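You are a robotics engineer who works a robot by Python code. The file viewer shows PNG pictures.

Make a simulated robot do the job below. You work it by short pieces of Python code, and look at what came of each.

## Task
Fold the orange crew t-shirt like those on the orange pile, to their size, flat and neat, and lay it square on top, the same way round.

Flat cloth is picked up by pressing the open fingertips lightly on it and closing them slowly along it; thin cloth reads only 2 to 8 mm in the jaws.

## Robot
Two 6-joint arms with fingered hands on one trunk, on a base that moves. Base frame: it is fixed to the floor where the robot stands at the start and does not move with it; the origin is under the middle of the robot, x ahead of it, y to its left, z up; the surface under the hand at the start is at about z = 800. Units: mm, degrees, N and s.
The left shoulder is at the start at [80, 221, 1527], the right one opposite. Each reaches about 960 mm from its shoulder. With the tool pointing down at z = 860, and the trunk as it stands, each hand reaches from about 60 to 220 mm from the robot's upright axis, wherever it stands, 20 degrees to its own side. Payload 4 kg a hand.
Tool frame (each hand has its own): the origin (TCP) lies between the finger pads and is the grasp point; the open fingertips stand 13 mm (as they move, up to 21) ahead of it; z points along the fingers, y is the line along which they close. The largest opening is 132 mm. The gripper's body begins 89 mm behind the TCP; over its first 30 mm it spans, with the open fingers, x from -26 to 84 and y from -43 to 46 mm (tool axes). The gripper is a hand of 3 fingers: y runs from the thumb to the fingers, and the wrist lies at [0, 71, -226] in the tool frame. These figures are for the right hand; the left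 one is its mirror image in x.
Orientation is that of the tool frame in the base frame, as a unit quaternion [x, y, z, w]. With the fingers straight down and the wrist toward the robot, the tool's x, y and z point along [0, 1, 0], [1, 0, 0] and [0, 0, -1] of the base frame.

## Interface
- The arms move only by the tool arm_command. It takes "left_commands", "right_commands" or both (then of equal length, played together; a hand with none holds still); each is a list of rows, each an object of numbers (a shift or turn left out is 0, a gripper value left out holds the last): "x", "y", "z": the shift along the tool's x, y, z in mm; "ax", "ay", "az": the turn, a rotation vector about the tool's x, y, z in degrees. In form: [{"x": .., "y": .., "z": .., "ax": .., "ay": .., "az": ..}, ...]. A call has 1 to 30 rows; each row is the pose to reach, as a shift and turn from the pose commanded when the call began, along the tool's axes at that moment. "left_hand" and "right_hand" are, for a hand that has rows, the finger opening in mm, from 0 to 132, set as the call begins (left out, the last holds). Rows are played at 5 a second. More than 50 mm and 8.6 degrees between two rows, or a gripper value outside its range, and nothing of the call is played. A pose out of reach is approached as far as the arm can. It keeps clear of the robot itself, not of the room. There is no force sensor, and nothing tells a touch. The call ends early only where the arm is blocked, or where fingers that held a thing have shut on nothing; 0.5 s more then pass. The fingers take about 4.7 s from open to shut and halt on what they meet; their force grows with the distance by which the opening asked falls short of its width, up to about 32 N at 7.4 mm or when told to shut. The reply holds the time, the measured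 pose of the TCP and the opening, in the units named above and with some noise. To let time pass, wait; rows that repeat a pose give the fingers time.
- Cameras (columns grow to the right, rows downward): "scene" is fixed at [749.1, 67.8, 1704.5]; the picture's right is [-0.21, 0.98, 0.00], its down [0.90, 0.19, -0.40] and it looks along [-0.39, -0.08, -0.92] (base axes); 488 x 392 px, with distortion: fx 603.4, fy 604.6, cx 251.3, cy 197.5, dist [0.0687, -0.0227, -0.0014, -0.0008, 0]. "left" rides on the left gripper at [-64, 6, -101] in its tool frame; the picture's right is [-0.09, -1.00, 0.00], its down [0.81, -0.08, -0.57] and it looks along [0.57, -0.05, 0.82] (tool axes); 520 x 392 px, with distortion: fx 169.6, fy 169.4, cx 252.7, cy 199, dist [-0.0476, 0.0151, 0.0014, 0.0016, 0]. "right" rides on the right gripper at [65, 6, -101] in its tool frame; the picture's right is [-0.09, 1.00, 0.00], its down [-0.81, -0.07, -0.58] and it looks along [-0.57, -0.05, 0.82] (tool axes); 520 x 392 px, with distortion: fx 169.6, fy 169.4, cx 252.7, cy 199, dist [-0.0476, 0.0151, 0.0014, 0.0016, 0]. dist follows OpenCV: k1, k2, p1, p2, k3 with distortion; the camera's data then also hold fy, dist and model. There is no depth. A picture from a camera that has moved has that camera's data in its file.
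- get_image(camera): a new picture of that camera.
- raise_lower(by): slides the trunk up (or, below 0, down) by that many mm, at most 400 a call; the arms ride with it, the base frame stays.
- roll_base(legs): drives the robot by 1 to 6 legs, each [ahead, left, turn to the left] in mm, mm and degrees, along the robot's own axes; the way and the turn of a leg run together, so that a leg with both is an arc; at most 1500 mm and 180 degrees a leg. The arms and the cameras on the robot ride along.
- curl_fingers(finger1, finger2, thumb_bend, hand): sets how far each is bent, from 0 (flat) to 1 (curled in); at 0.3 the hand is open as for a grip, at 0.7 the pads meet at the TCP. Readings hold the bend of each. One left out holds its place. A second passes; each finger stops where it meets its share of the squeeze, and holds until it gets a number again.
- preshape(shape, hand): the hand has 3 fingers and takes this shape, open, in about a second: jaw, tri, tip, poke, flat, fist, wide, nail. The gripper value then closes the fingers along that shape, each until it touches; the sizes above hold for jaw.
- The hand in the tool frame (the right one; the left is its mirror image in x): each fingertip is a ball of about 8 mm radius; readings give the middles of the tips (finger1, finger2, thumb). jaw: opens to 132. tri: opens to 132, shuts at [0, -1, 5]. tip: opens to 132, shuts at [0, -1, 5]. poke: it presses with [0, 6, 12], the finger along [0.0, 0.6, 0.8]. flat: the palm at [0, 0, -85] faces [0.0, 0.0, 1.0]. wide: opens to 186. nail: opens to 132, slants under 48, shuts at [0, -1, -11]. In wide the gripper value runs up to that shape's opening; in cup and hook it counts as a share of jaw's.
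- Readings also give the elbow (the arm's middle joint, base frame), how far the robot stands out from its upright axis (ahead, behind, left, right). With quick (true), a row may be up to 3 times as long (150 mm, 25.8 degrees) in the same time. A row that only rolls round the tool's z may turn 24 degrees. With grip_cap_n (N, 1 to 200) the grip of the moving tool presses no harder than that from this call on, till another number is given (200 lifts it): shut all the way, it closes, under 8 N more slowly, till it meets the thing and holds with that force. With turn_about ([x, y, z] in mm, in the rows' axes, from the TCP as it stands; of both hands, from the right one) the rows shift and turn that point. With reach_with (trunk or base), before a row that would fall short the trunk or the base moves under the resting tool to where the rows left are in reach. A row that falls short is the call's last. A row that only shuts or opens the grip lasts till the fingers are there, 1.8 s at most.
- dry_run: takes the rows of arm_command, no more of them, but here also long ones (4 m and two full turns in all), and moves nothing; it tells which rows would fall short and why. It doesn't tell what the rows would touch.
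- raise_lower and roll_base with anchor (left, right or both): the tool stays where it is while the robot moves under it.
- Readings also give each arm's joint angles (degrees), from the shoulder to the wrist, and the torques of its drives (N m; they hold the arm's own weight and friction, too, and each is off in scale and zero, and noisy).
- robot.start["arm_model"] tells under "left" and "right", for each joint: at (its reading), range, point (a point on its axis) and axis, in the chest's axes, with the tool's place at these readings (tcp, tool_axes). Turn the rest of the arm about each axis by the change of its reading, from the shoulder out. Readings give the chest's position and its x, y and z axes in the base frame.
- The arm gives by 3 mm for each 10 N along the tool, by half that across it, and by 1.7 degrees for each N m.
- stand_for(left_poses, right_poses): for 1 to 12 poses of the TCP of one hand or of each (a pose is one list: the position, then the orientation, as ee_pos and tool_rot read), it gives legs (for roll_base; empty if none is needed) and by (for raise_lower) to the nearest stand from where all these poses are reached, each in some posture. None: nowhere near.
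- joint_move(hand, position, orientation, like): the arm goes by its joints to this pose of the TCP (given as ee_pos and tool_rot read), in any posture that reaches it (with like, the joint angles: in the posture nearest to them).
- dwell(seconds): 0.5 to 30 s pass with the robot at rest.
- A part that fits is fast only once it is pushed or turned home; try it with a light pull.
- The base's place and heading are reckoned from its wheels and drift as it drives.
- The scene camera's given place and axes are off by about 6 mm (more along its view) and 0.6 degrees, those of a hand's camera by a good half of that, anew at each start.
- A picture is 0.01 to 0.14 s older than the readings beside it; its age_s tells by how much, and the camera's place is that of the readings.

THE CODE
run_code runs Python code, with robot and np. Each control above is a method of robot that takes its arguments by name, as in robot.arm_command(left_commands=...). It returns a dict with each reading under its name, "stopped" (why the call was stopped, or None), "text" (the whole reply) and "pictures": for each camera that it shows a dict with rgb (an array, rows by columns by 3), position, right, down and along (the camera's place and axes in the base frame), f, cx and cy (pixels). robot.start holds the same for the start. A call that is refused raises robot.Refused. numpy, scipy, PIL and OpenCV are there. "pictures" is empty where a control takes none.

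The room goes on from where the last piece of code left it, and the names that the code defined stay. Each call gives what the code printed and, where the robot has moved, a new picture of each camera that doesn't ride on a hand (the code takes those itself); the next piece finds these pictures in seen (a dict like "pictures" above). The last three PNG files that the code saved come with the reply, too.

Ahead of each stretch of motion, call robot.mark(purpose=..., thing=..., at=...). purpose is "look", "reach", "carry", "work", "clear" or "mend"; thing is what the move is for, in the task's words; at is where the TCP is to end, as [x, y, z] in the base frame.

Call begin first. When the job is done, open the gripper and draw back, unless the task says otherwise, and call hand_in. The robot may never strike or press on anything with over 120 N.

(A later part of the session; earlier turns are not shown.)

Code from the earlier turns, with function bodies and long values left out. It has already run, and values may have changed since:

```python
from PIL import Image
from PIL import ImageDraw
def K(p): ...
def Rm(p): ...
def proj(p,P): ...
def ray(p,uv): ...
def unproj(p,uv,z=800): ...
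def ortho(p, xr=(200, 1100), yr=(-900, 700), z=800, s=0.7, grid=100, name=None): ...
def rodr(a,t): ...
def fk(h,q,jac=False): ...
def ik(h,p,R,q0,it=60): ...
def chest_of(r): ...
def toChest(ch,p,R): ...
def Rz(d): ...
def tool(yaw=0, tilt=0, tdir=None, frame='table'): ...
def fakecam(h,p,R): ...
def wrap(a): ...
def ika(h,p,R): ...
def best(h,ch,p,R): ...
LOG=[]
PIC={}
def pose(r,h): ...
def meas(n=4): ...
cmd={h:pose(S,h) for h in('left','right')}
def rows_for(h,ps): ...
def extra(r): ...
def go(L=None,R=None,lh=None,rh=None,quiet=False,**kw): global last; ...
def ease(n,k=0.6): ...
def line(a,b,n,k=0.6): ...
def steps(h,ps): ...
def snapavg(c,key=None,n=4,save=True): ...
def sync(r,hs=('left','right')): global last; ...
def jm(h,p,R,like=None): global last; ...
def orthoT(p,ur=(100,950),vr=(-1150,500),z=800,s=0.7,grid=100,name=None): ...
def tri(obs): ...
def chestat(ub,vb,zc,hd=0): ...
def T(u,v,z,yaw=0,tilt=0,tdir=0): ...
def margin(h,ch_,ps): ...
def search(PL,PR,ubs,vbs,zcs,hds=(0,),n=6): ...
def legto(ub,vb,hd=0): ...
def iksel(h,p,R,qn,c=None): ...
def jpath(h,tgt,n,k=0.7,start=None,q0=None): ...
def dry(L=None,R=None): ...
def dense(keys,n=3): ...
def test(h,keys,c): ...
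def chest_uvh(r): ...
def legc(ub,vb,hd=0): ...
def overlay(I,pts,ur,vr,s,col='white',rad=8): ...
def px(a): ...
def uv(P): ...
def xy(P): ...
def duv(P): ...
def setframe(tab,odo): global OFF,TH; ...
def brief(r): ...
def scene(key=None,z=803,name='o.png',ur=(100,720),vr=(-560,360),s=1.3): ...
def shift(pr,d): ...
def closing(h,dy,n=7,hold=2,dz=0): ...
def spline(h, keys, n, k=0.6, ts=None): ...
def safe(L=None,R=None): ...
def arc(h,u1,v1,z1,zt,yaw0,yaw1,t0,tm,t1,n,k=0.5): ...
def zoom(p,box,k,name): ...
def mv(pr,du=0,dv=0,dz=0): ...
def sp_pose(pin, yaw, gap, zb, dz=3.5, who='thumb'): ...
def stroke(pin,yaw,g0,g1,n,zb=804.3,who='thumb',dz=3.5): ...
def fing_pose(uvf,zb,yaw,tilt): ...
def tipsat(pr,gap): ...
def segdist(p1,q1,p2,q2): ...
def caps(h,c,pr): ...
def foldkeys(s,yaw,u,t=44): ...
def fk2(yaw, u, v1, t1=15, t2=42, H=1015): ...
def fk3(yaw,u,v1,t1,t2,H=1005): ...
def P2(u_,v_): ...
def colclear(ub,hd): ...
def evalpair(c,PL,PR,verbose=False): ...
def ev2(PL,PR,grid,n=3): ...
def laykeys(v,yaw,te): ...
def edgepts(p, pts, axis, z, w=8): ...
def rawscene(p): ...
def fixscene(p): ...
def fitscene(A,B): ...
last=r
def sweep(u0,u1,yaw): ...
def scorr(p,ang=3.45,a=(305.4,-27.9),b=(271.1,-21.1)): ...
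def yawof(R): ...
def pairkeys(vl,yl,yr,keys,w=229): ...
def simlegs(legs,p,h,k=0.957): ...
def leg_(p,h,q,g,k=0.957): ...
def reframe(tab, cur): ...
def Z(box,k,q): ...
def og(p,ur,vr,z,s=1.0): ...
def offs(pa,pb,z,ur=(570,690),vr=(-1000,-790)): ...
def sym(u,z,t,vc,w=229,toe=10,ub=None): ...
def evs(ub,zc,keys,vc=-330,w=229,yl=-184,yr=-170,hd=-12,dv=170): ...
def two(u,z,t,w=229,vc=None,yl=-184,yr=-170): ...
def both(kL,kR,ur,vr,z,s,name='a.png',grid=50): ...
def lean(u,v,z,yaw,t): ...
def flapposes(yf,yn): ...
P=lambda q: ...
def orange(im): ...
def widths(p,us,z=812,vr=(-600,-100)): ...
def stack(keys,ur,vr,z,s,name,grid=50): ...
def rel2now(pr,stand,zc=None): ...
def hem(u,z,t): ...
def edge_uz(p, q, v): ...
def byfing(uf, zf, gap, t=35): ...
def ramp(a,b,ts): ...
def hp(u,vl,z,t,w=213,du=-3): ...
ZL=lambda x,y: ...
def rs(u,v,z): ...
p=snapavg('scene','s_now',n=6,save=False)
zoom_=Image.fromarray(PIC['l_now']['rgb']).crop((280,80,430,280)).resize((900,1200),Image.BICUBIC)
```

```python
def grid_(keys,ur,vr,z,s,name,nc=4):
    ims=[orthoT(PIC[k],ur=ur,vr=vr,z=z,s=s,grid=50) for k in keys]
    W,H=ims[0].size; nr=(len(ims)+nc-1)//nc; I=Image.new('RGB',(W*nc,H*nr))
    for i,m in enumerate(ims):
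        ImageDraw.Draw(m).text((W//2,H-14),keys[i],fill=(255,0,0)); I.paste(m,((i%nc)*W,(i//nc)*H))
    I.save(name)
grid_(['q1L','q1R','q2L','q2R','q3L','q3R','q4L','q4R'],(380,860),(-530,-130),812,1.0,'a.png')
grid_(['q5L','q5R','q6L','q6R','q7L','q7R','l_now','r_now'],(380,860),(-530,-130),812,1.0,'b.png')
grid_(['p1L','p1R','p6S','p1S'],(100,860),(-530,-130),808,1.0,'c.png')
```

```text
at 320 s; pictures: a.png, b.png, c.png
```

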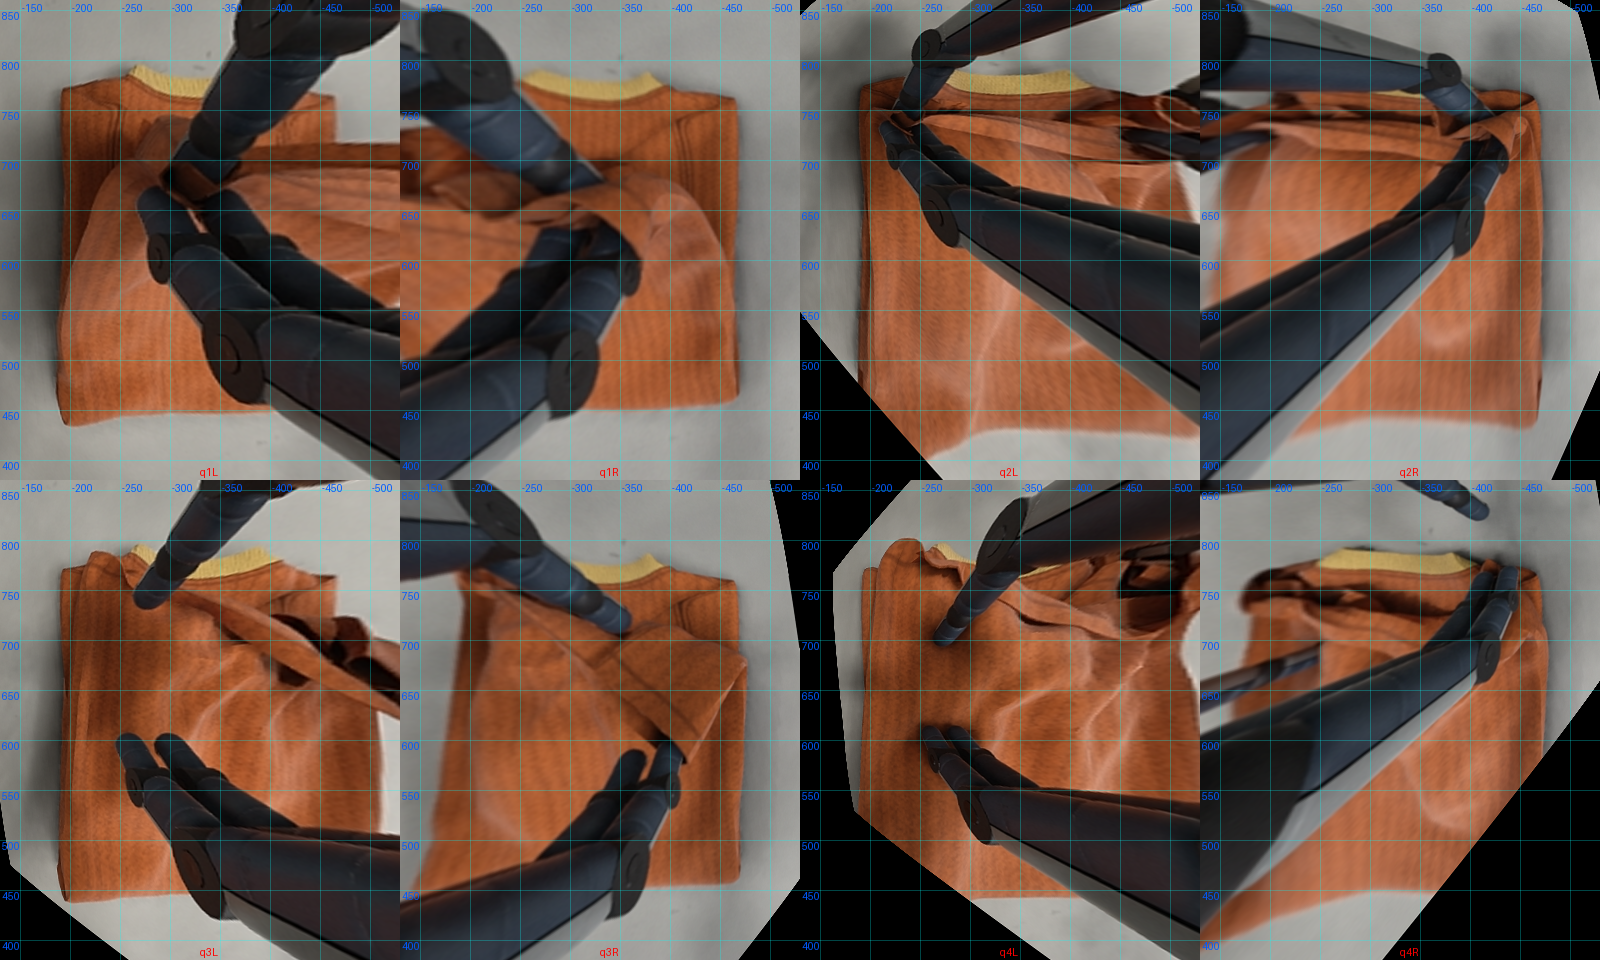

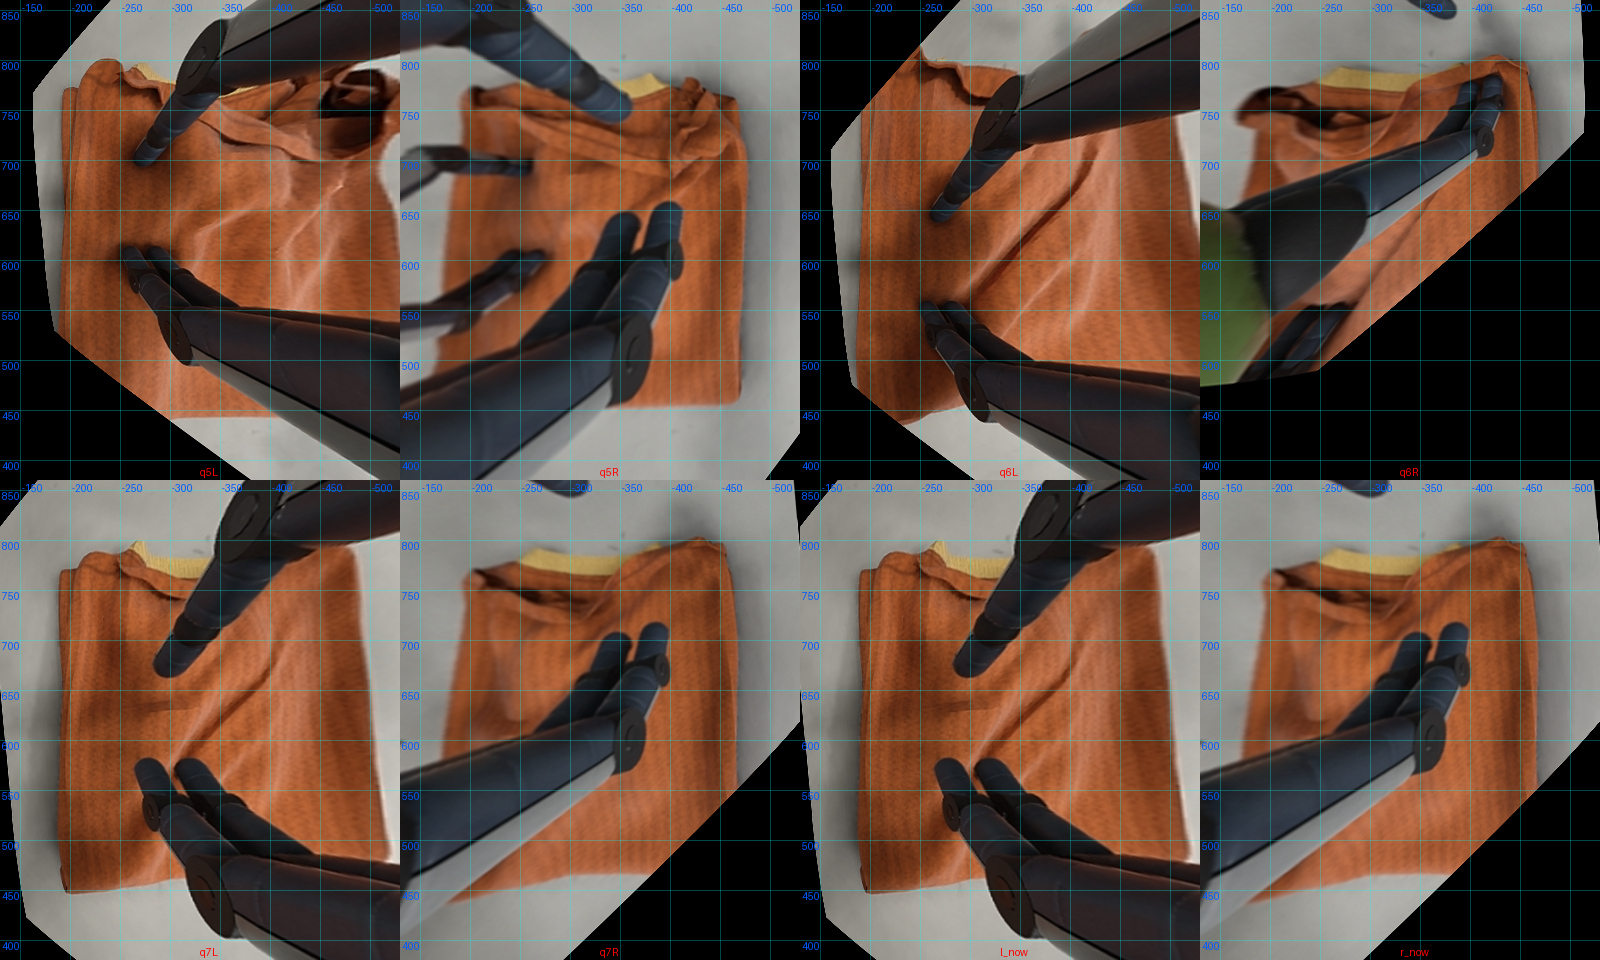

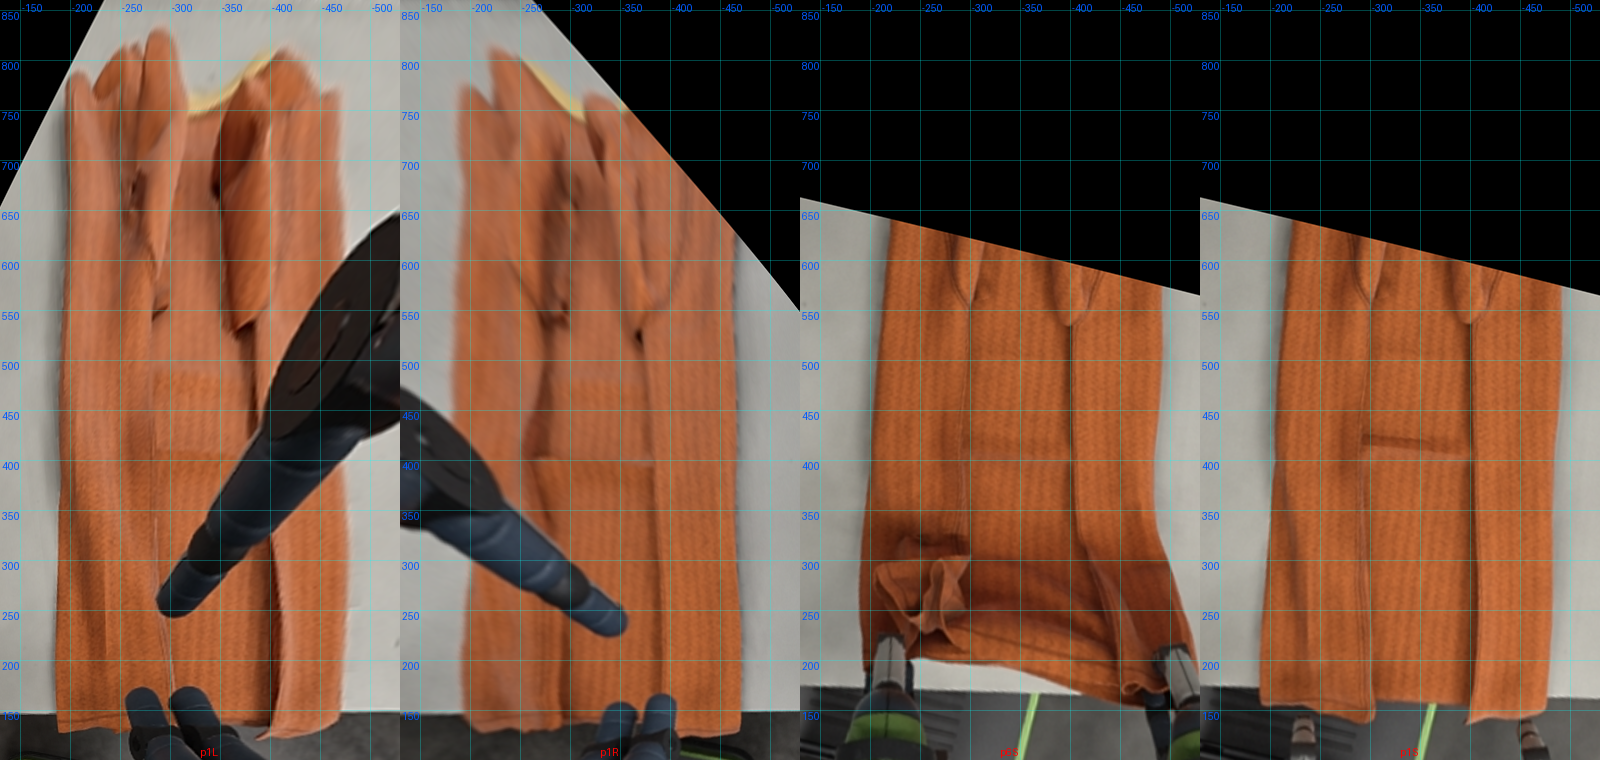

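```python
L_,R_=PIC['l_now'],PIC['r_now']
for nm,a,b in [('Rcorner',(658,544),(510,203)),('collarL',(785,350),(484,446)),('Lhem',(805,262),(503,498)),('Lshoulder',(811,213),(497,492)),('foldL',(150,155),(830,605))]:
    print(nm,tri([(L_,px(a)),(R_,px(b))]))
print(tri([(PIC['q6R'],px((0,0))),(R_,px((510,203)))]) if 0 else '')
Image.fromarray(PIC['q6R']['rgb']).resize((1040,784),Image.BICUBIC).save('a.png')
Image.fromarray(PIC['q6L']['rgb']).resize((1040,784),Image.BICUBIC).save('b.png')
for k in ['q6L','q6R','l_now','r_now','q5R']: print(k,uv(PIC[k]['position']))
```

```text
Rcorner (array([ 786.2, -456.6,  827.5]), [np.float64(6.5), np.float64(6.5)])
collarL (array([ 790.9, -263.9,  815.9]), [np.float64(3.3), np.float64(3.3)])
Lhem (array([ 764.3, -212.7,  824.7]), [np.float64(3.8), np.float64(3.8)])
Lshoulder (array([ 772.1, -192. ,  803.7]), [np.float64(3.0), np.float64(3.0)])
foldL (array([ 453.4, -195.9,  819.9]), [np.float64(1.7), np.float64(1.7)])

q6L [ 594.3 -200.2  928.5]
q6R [ 780.3 -489.1  930.4]
l_now [ 615.4 -186.7 1001.1]
r_now [ 751.4 -478.5 1018.4]
q5R [ 725.8 -497.  1030.6]
at 320 s; pictures: a.png, b.png
```

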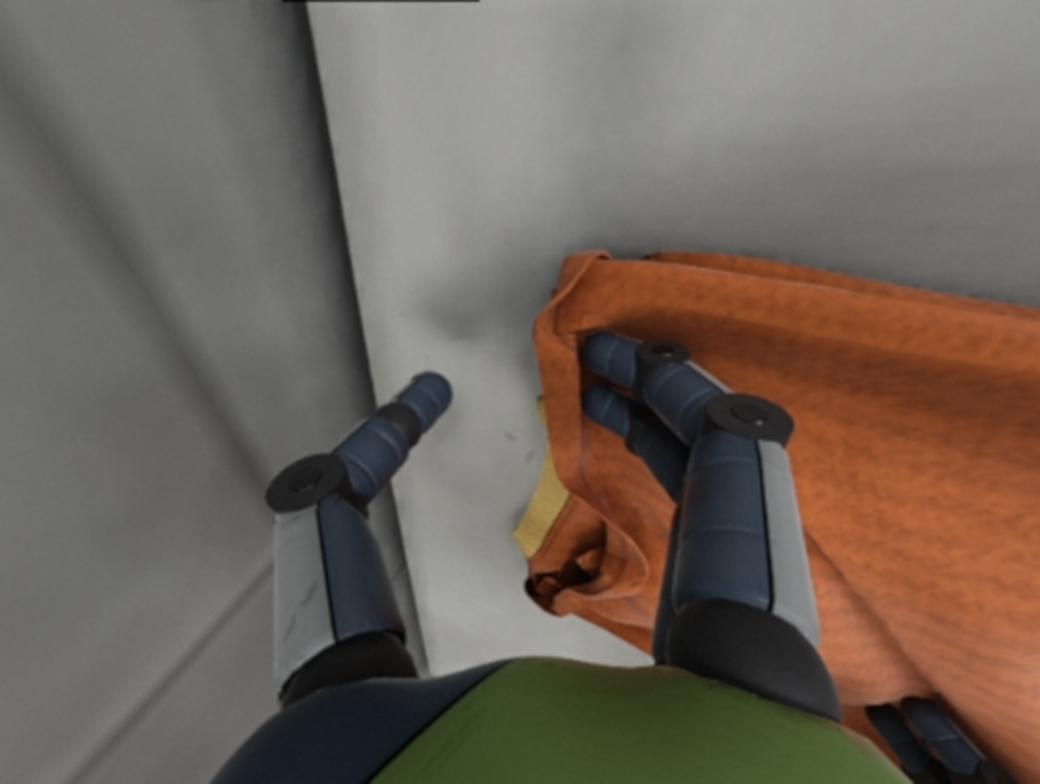

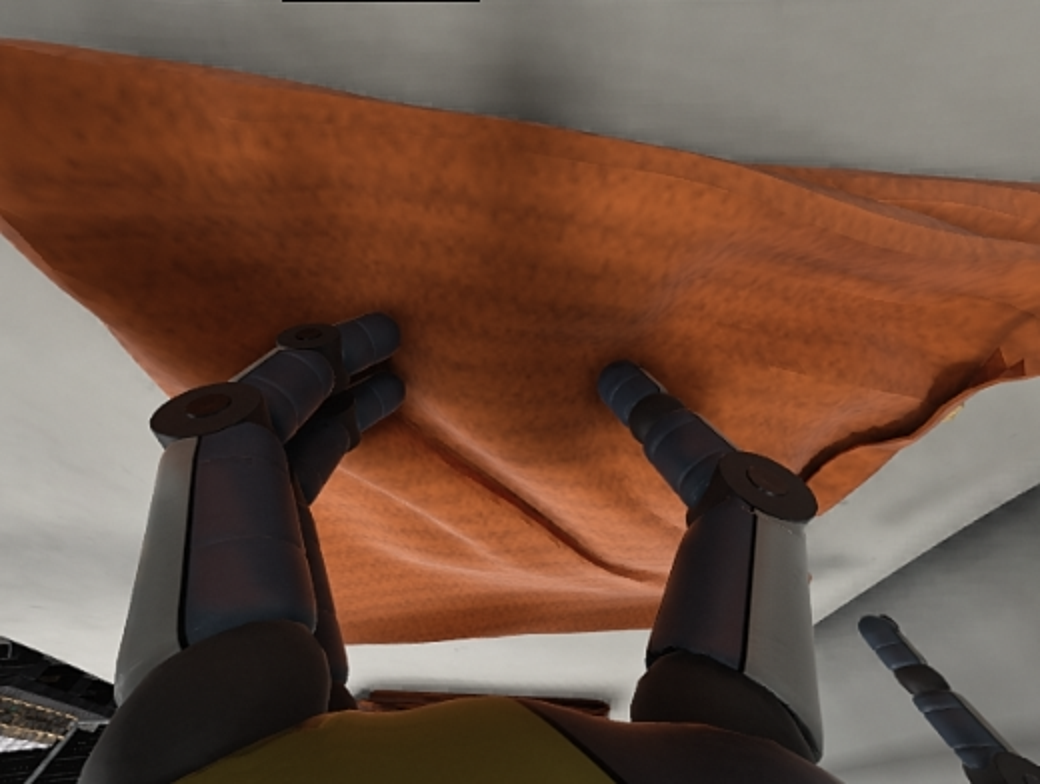

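```python
ch=chest_of(last)
Lp=T(766,-222,818,-180,-10,0); Rh=T(797,-425,822,-166,-8,0); Rp=T(760,-430,818,-166,-10,0)
for a,b in[(Lp,Rh),(Lp,Rp),(T(744,-222,815,-180,-10,0),T(738,-435,815,-166,-10,0))]:
    print(evalpair(ch,[a],[b]),best('left',ch,*a),best('right',ch,*b))
print(tipsat(Lp,44),tipsat(Rh,34),tipsat(Rp,44),sep='\n')
Ls=spline('left',[T(735,-228,880,-180,-6,0),T(766,-222,845,-180,-10,0),Lp],12)
Rs=spline('right',[T(790,-421,885,-166,-2,0),T(797,-425,850,-166,-8,0),Rh],12)
print(evalpair(ch,Ls,Rs)); safe(Ls,Rs)
for a,b in zip(Ls,Rs): print(np.round(tipsat(a,44)[:,[0,2]]).tolist(),np.round(tipsat(b,34)[:,[0,2]]).tolist())
```

```text
(8.8, 92, 283, 44, 65) (636, 17, [-13, 26, 0, 68, -12, -66, -155]) (688, 9, [-11, 39, 0, 47, 11, -55, 163])
(8.0, 96, 283, 72, 65) (636, 17, [-13, 26, 0, 68, -12, -66, -155]) (664, 8, [-10, 32, 0, 58, 10, -61, 164])
(8.1, 101, 263, 94, 62) (621, 18, [-13, 22, 0, 73, -13, -68, -154]) (647, 8, [-10, 28, 0, 65, 10, -63, 164])
[[ 735.1 -234.   818.4]
 [ 735.1 -210.   818.4]
 [ 795.8 -222.   808.7]]
[[ 774.7 -442.8  820.1]
 [ 768.9 -419.5  820.9]
 [ 821.4 -418.7  814.5]]
[[ 732.8 -449.   817.7]
 [ 727.1 -425.7  818.7]
 [ 788.9 -422.5  808.8]]
(6.5, 77, 165, 44, 65)
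dry True [(19.6, 1.5), (12.9, 3.0)] 
[[601.0, 896.0], [601.0, 895.0], [662.0, 896.0]] [[748.0, 909.0], [742.0, 909.0], [794.0, 921.0]]
[[615.0, 895.0], [615.0, 895.0], [677.0, 895.0]] [[751.0, 907.0], [745.0, 907.0], [797.0, 917.0]]
[[633.0, 894.0], [633.0, 894.0], [694.0, 893.0]] [[755.0, 903.0], [749.0, 903.0], [801.0, 912.0]]
[[652.0, 892.0], [652.0, 892.0], [713.0, 890.0]] [[759.0, 898.0], [753.0, 898.0], [806.0, 904.0]]
[[670.0, 888.0], [670.0, 888.0], [732.0, 885.0]] [[763.0, 892.0], [757.0, 892.0], [810.0, 895.0]]
[[688.0, 884.0], [688.0, 884.0], [749.0, 879.0]] [[767.0, 884.0], [761.0, 885.0], [814.0, 885.0]]
[[704.0, 878.0], [704.0, 878.0], [765.0, 873.0]] [[770.0, 876.0], [764.0, 876.0], [817.0, 874.0]]
[[719.0, 870.0], [719.0, 870.0], [780.0, 863.0]] [[773.0, 866.0], [767.0, 866.0], [820.0, 863.0]]
[[731.0, 858.0], [731.0, 858.0], [792.0, 849.0]] [[774.0, 855.0], [769.0, 856.0], [821.0, 850.0]]
[[735.0, 844.0], [735.0, 844.0], [796.0, 835.0]] [[775.0, 843.0], [769.0, 844.0], [821.0, 837.0]]
[[735.0, 830.0], [735.0, 830.0], [796.0, 820.0]] [[775.0, 830.0], [769.0, 831.0], [821.0, 824.0]]
[[735.0, 818.0], [735.0, 818.0], [796.0, 809.0]] [[775.0, 820.0], [769.0, 821.0], [821.0, 815.0]]
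at 320 s; pictures: scene
```

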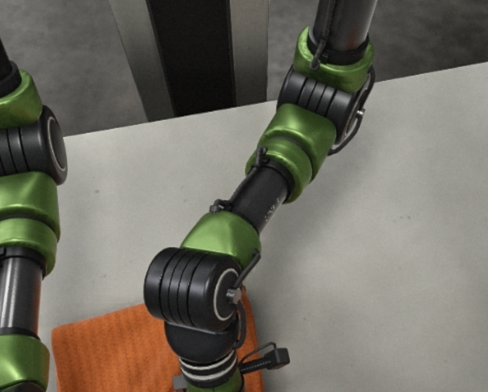

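```python
robot.mark(purpose='reach',thing='open end of the orange t-shirt',at=[float(x) for x in Rh[0]])
r=go(Ls[:10],Rs[:10],lh=44,rh=34)
if r['stopped']: sync(r)
snapavg('left','r1L'); snapavg('right','r1R')
both('r1L','r1R',(660,860),(-500,-160),820,2.0,name='a.png')
```

```text
t 322.8 stopped None chest [ 124.7 -214.8 1384.9] -10.303590261160013
  left uvz [ 765.5 -222.2  844.4] err [-0.5 -0.2  0.3] 0.2deg gap 44.1 tips [[-12.4, 30.0, 5.1], [11.5, 29.4, 5.0], [0.7, -30.8, 3.4]] q [-12.8, 24.9, 0.0, 74.8, -11.8, -71.8, -156.0] tq [-0.67, 15.96, 0.04, 8.13, -0.2, 0.4, 0.14]
  right uvz [ 796.6 -425.   845.1] err [-0.4 -0.   0.4] 0.2deg gap 35.0 tips [[11.8, 25.3, 4.4], [-11.9, 25.6, 4.5], [0.4, -26.0, 3.6]] q [-10.7, 36.4, 0.0, 55.6, 10.0, -60.9, 164.4] tq [0.03, 20.4, -1.86, 7.85, -0.37, -0.16, 0.11]
["left joints allow a turn about the tool's z of: [10.0, -100.0]", "right joints allow a turn about the tool's z of: [0.0, -60.0]"]
at 323 s; pictures: scene, left.png, right.png, a.png
```

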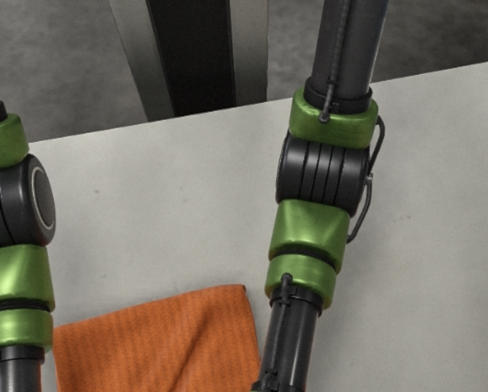

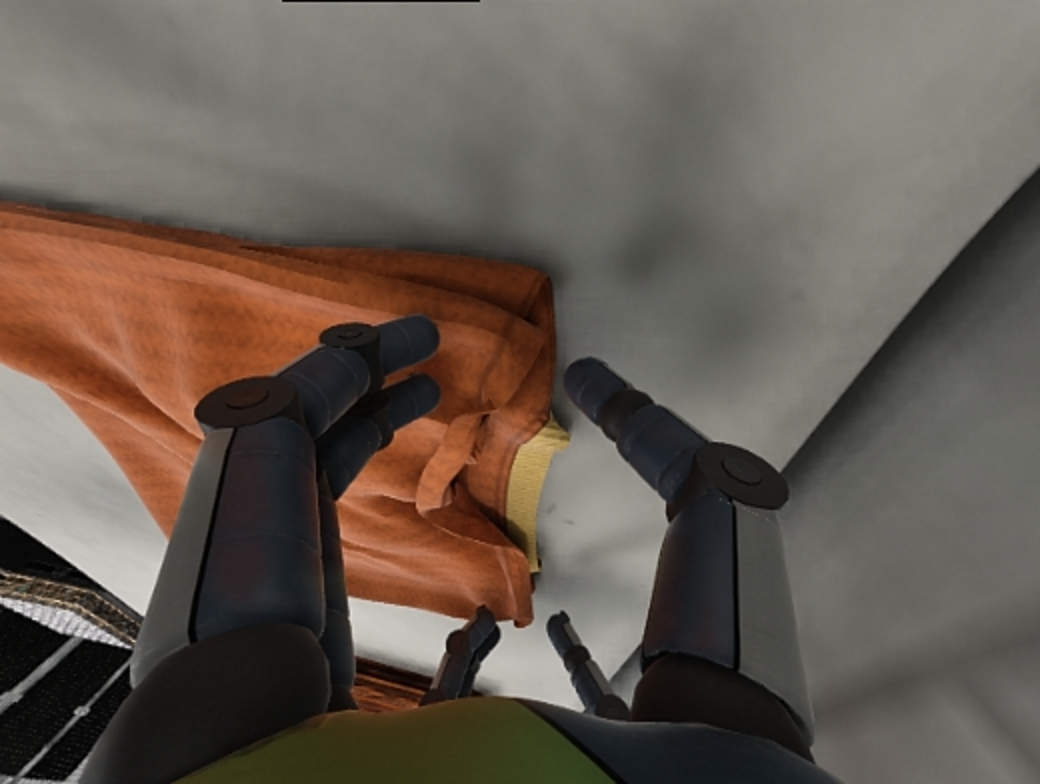

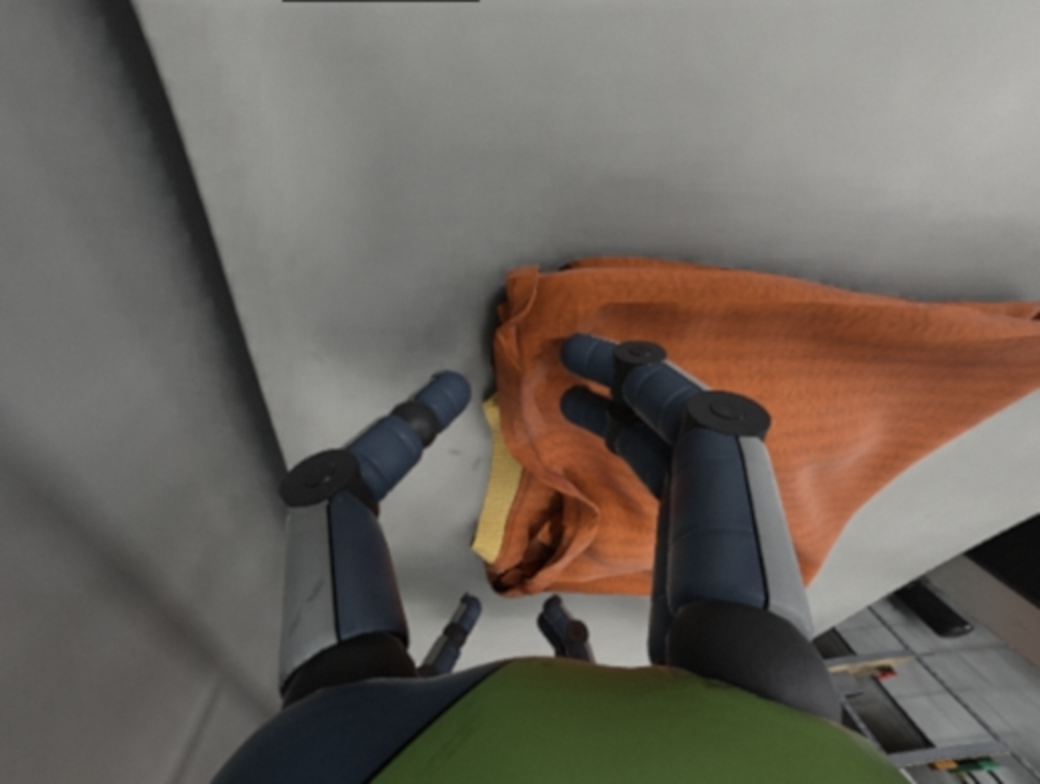

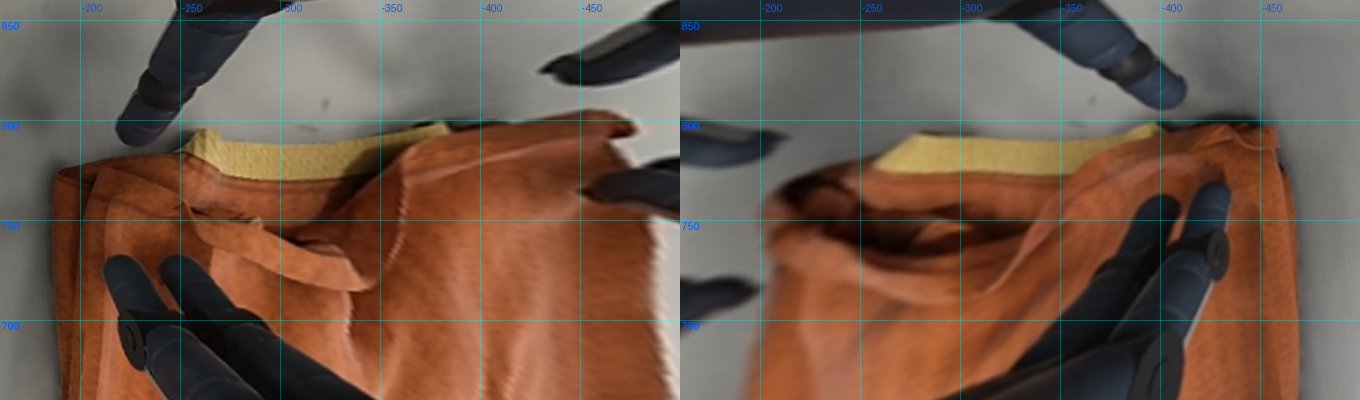

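```python
A,B=PIC['r1L'],PIC['r1R']
Image.fromarray(B['rgb']).crop((220,110,340,310)).resize((720,1200),Image.BICUBIC).save('b.png')
Image.fromarray(A['rgb']).crop((190,110,310,330)).resize((660,1210),Image.BICUBIC).save('c.png')
print(uv(A['position']),uv(B['position']))
for z in(803,810,820,830): print(z,np.round(uv(unproj(B,px([(562,268),(510,270),(496,345),(485,403)]),z))[:,:2]).tolist(),np.round(uv(unproj(A,px([(552,277),(553,400),(545,330)]),z))[:,:2]).tolist())
print('Rcorner',tri([(B,px((510,270))),(R_,px((510,203))),(A,px((528,626)))]))
print('Rsh',tri([(B,px((562,268))),(PIC['q6R'],px((643,257)))]))
print('collarR',tri([(B,px((484,403))),(A,px((541,571)))]))
```

```text
[ 777.5 -156.8  944.8] [ 819.4 -488.   943.2]
803 [[772.0, -456.0], [793.0, -453.0], [794.0, -418.0], [795.0, -385.0]] [[775.0, -193.0], [786.0, -253.0], [776.0, -216.0]]
810 [[774.0, -458.0], [794.0, -454.0], [795.0, -422.0], [796.0, -390.0]] [[775.0, -191.0], [785.0, -248.0], [776.0, -213.0]]
820 [[777.0, -460.0], [796.0, -457.0], [797.0, -427.0], [798.0, -397.0]] [[775.0, -189.0], [785.0, -241.0], [776.0, -209.0]]
830 [[781.0, -462.0], [798.0, -459.0], [799.0, -432.0], [800.0, -405.0]] [[775.0, -186.0], [784.0, -234.0], [776.0, -205.0]]
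Rcorner (array([ 797.5, -455.7,  824.6]), [np.float64(2.3), np.float64(5.0), np.float64(5.0)])
Rsh (array([ 775.2, -459.1,  813.1]), [np.float64(0.7), np.float64(0.7)])
collarR (array([ 799.7, -392.4,  813.9]), [np.float64(2.2), np.float64(2.2)])
at 323 s; pictures: b.png, c.png
```

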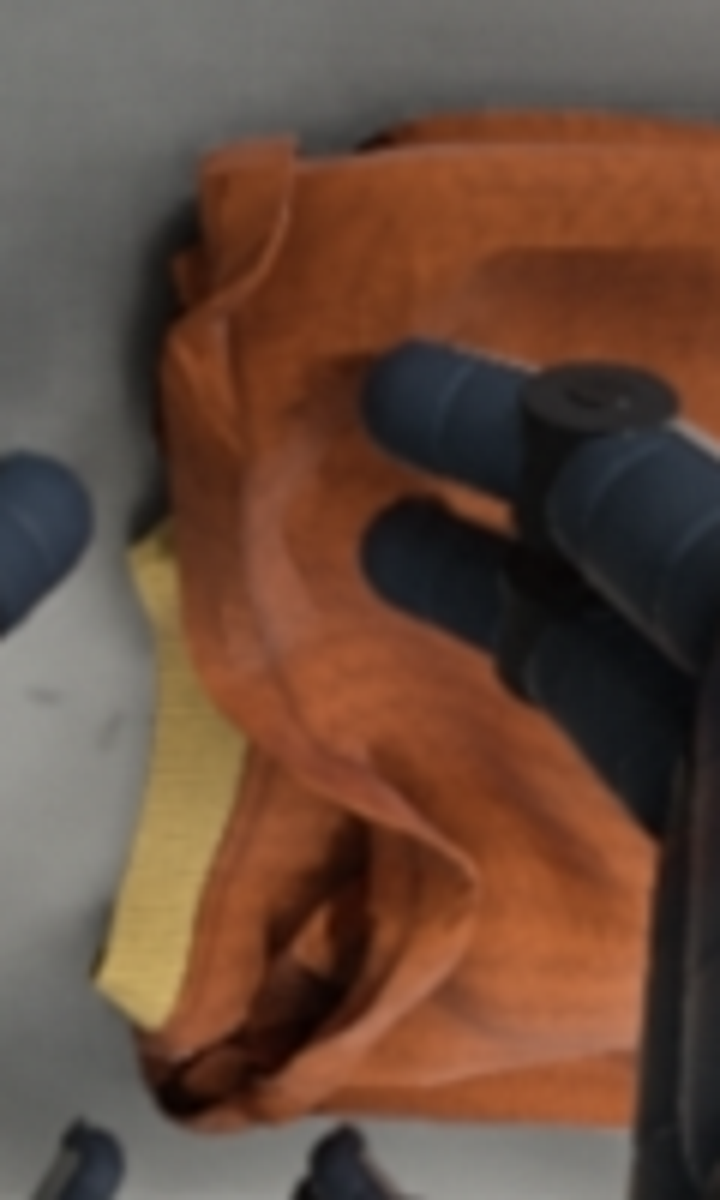

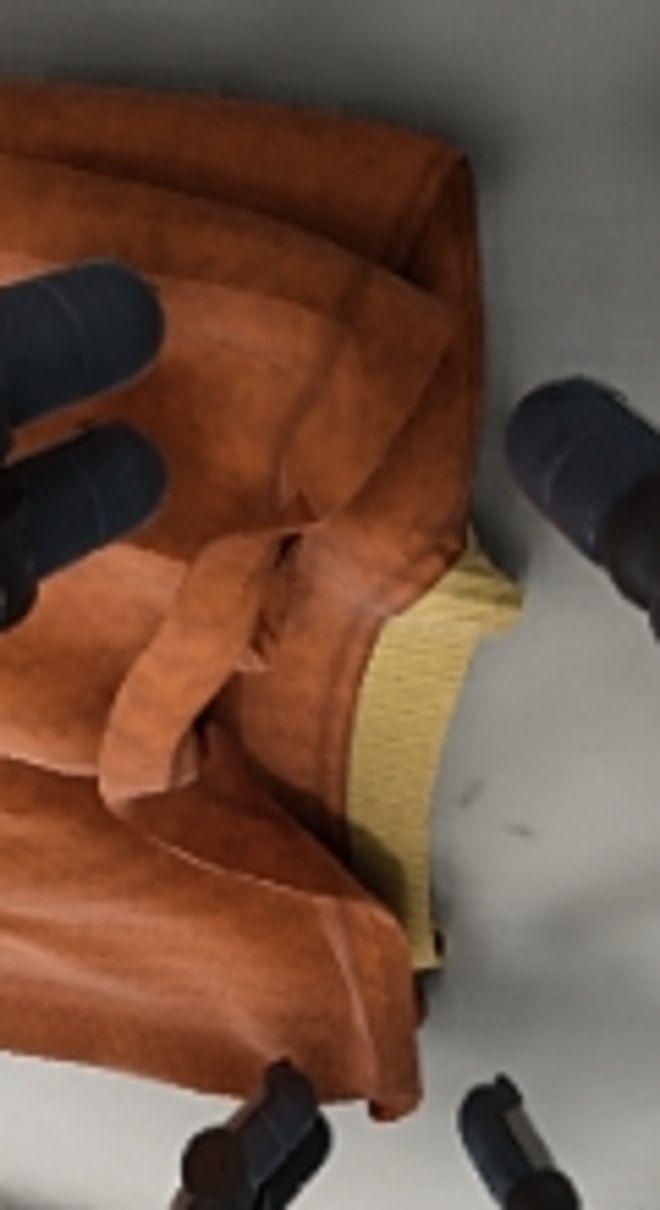

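```python
Lp=T(767,-223,818,-180,-10,0)
Rk=[T(799,-425,833,-166,-8,0),T(798,-425,825,-166,-8,0),T(795,-425.5,823.5,-166,-8,0),T(789,-426,823.5,-166,-8.5,0),T(782,-426.5,823.5,-166,-9,0),T(776,-427,823.5,-166,-9.5,0),T(772,-427,822,-166,-10,0),T(771,-427,818.5,-166,-10,0)]
Lk=[T(767,-223,830,-180,-10,0),T(767,-223,821,-180,-10,0)]+[Lp]*6
robot.mark(purpose='reach',thing='open end of the orange t-shirt',at=[float(x) for x in Rk[-1][0]])
if safe(Lk,Rk):
    r=go(Lk,Rk,rh=44)
    if r['stopped']: sync(r)
snapavg('left','r2L'); snapavg('right','r2R')
both('r2L','r2R',(660,860),(-500,-160),812,2.0,name='a.png')
```

```text
dry True [(14.1, 0.0), (11.9, 0.5)] 
t 324.7 stopped None chest [ 124.2 -214.7 1384.9] -10.303590261160013
  left uvz [ 768.  -222.6  820. ] err [1.  0.4 2. ] 0.4deg gap 42.6 tips [[-12.4, 30.0, 5.1], [11.5, 29.4, 5.0], [-0.7, -30.0, 4.0]] q [-12.7, 25.1, 0.0, 70.3, -12.3, -67.4, -155.0] tq [-0.58, 13.98, 0.04, 6.33, 0.01, 0.26, 0.18]
  right uvz [ 771.4 -426.8  820. ] err [0.4 0.2 1.5] 0.2deg gap 44.1 tips [[11.7, 28.9, 5.1], [-12.6, 28.7, 5.4], [-0.5, -31.2, 5.0]] q [-10.6, 33.5, 0.0, 56.6, 10.0, -61.3, 164.4] tq [-0.33, 18.73, -1.95, 7.07, -0.38, -0.29, 0.12]
["left joints allow a turn about the tool's z of: [10.0, -90.0]", "right joints allow a turn about the tool's z of: [0.0, -60.0]"]
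at 325 s; pictures: scene, left.png, right.png, a.png
```

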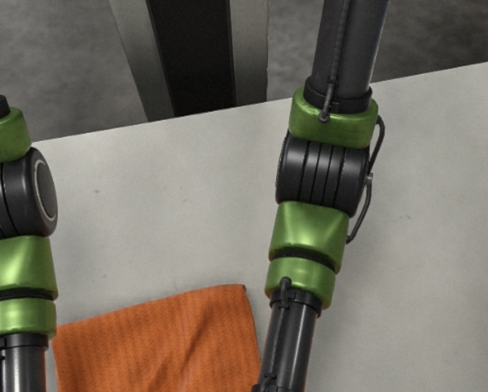

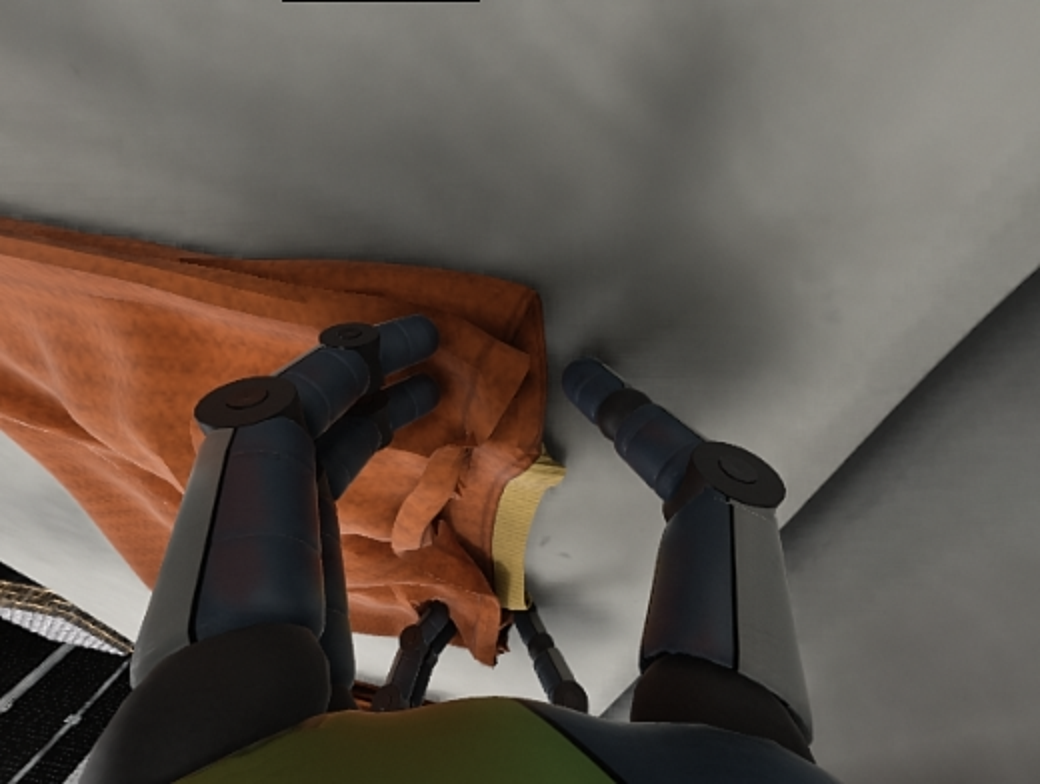

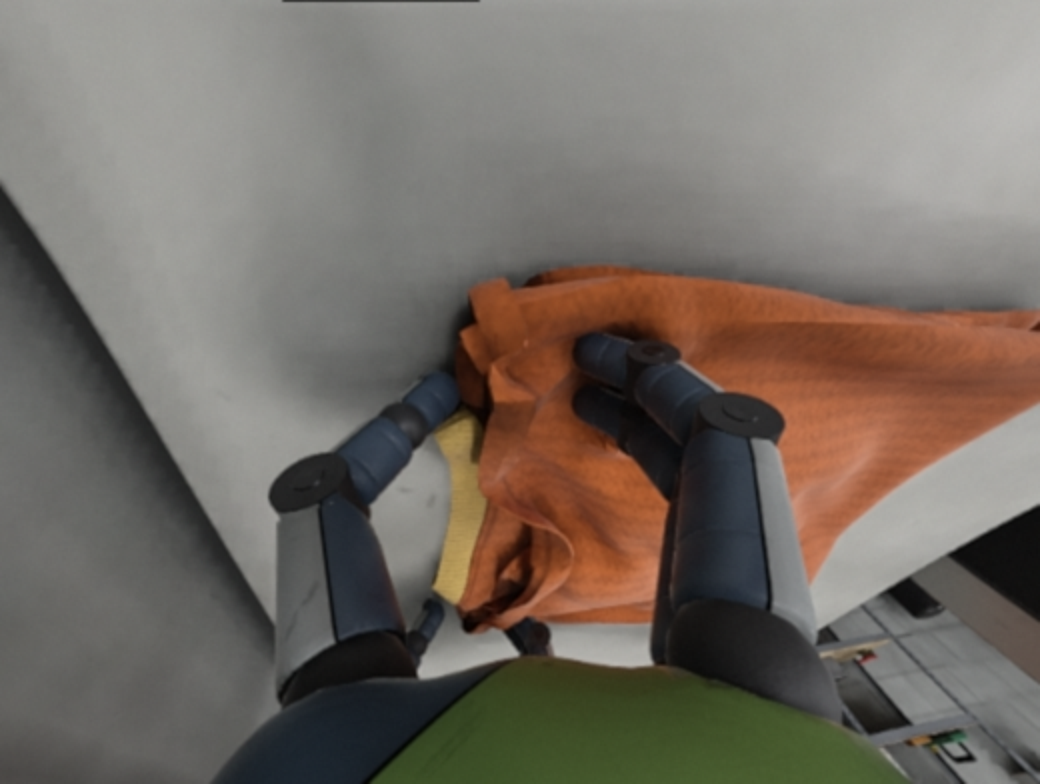

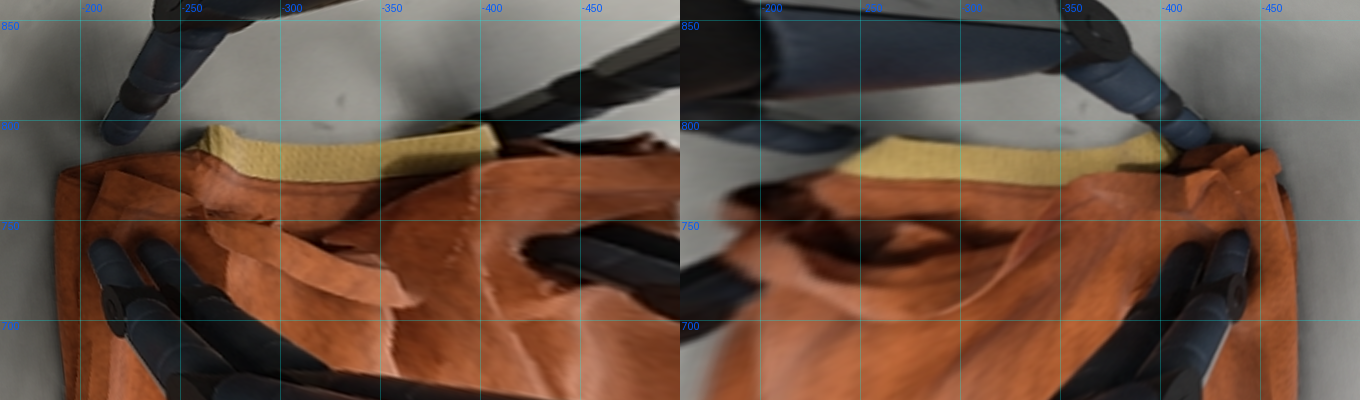

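```python
def sweep(h,d=22,n=8,drop=3.6):
    a=cmd[h]; out=[]
    for i in range(n):
        s=shift(a,[0,d*(i+1)/n,0]); out.append(mv(s,0,0,-drop*min(1,(i+1)/(n/2))))
    return out+[out[-1]]*2
Lk,Rk=sweep('left'),sweep('right')
robot.mark(purpose='reach',thing='open end of the orange t-shirt',at=[float(x) for x in Rk[-1][0]])
r=go(Lk,Rk,lh=0,rh=0,grip_cap_n=20)
if r['stopped']: sync(r)
snapavg('left','r3L'); snapavg('right','r3R')
both('r3L','r3R',(660,860),(-500,-160),812,2.0,name='a.png')
```

```text
t 327.6 stopped None chest [ 123.  -214.6 1384.9] -10.309115767747091
  left uvz [ 745.2 -223.4  820.3] err [-0.2 -0.4  2.1] 0.2deg gap 0.0 tips [[-12.2, 6.1, 5.8], [12.8, 6.1, 6.2], [0.2, -12.2, 5.0]] q [-13.7, 21.8, 0.0, 75.4, -12.4, -69.5, -154.4] tq [-0.06, 13.63, 0.48, 6.63, -0.11, 0.34, 0.04]
  right uvz [ 750.4 -432.2  820.9] err [0.5 0.1 2.3] 0.2deg gap 1.5 tips [[12.4, 6.5, 4.5], [-11.9, 8.4, 5.5], [0.5, -11.0, 3.7]] q [-10.0, 29.5, 0.0, 63.4, 10.1, -64.2, 164.3] tq [0.31, 15.54, -1.76, 6.15, -0.36, -0.02, 0.04]
["left joints allow a turn about the tool's z of: [10.0, -110.0]", "right joints allow a turn about the tool's z of: [0.0, -70.0]"]
at 328 s; pictures: scene, left.png, right.png, a.png
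```

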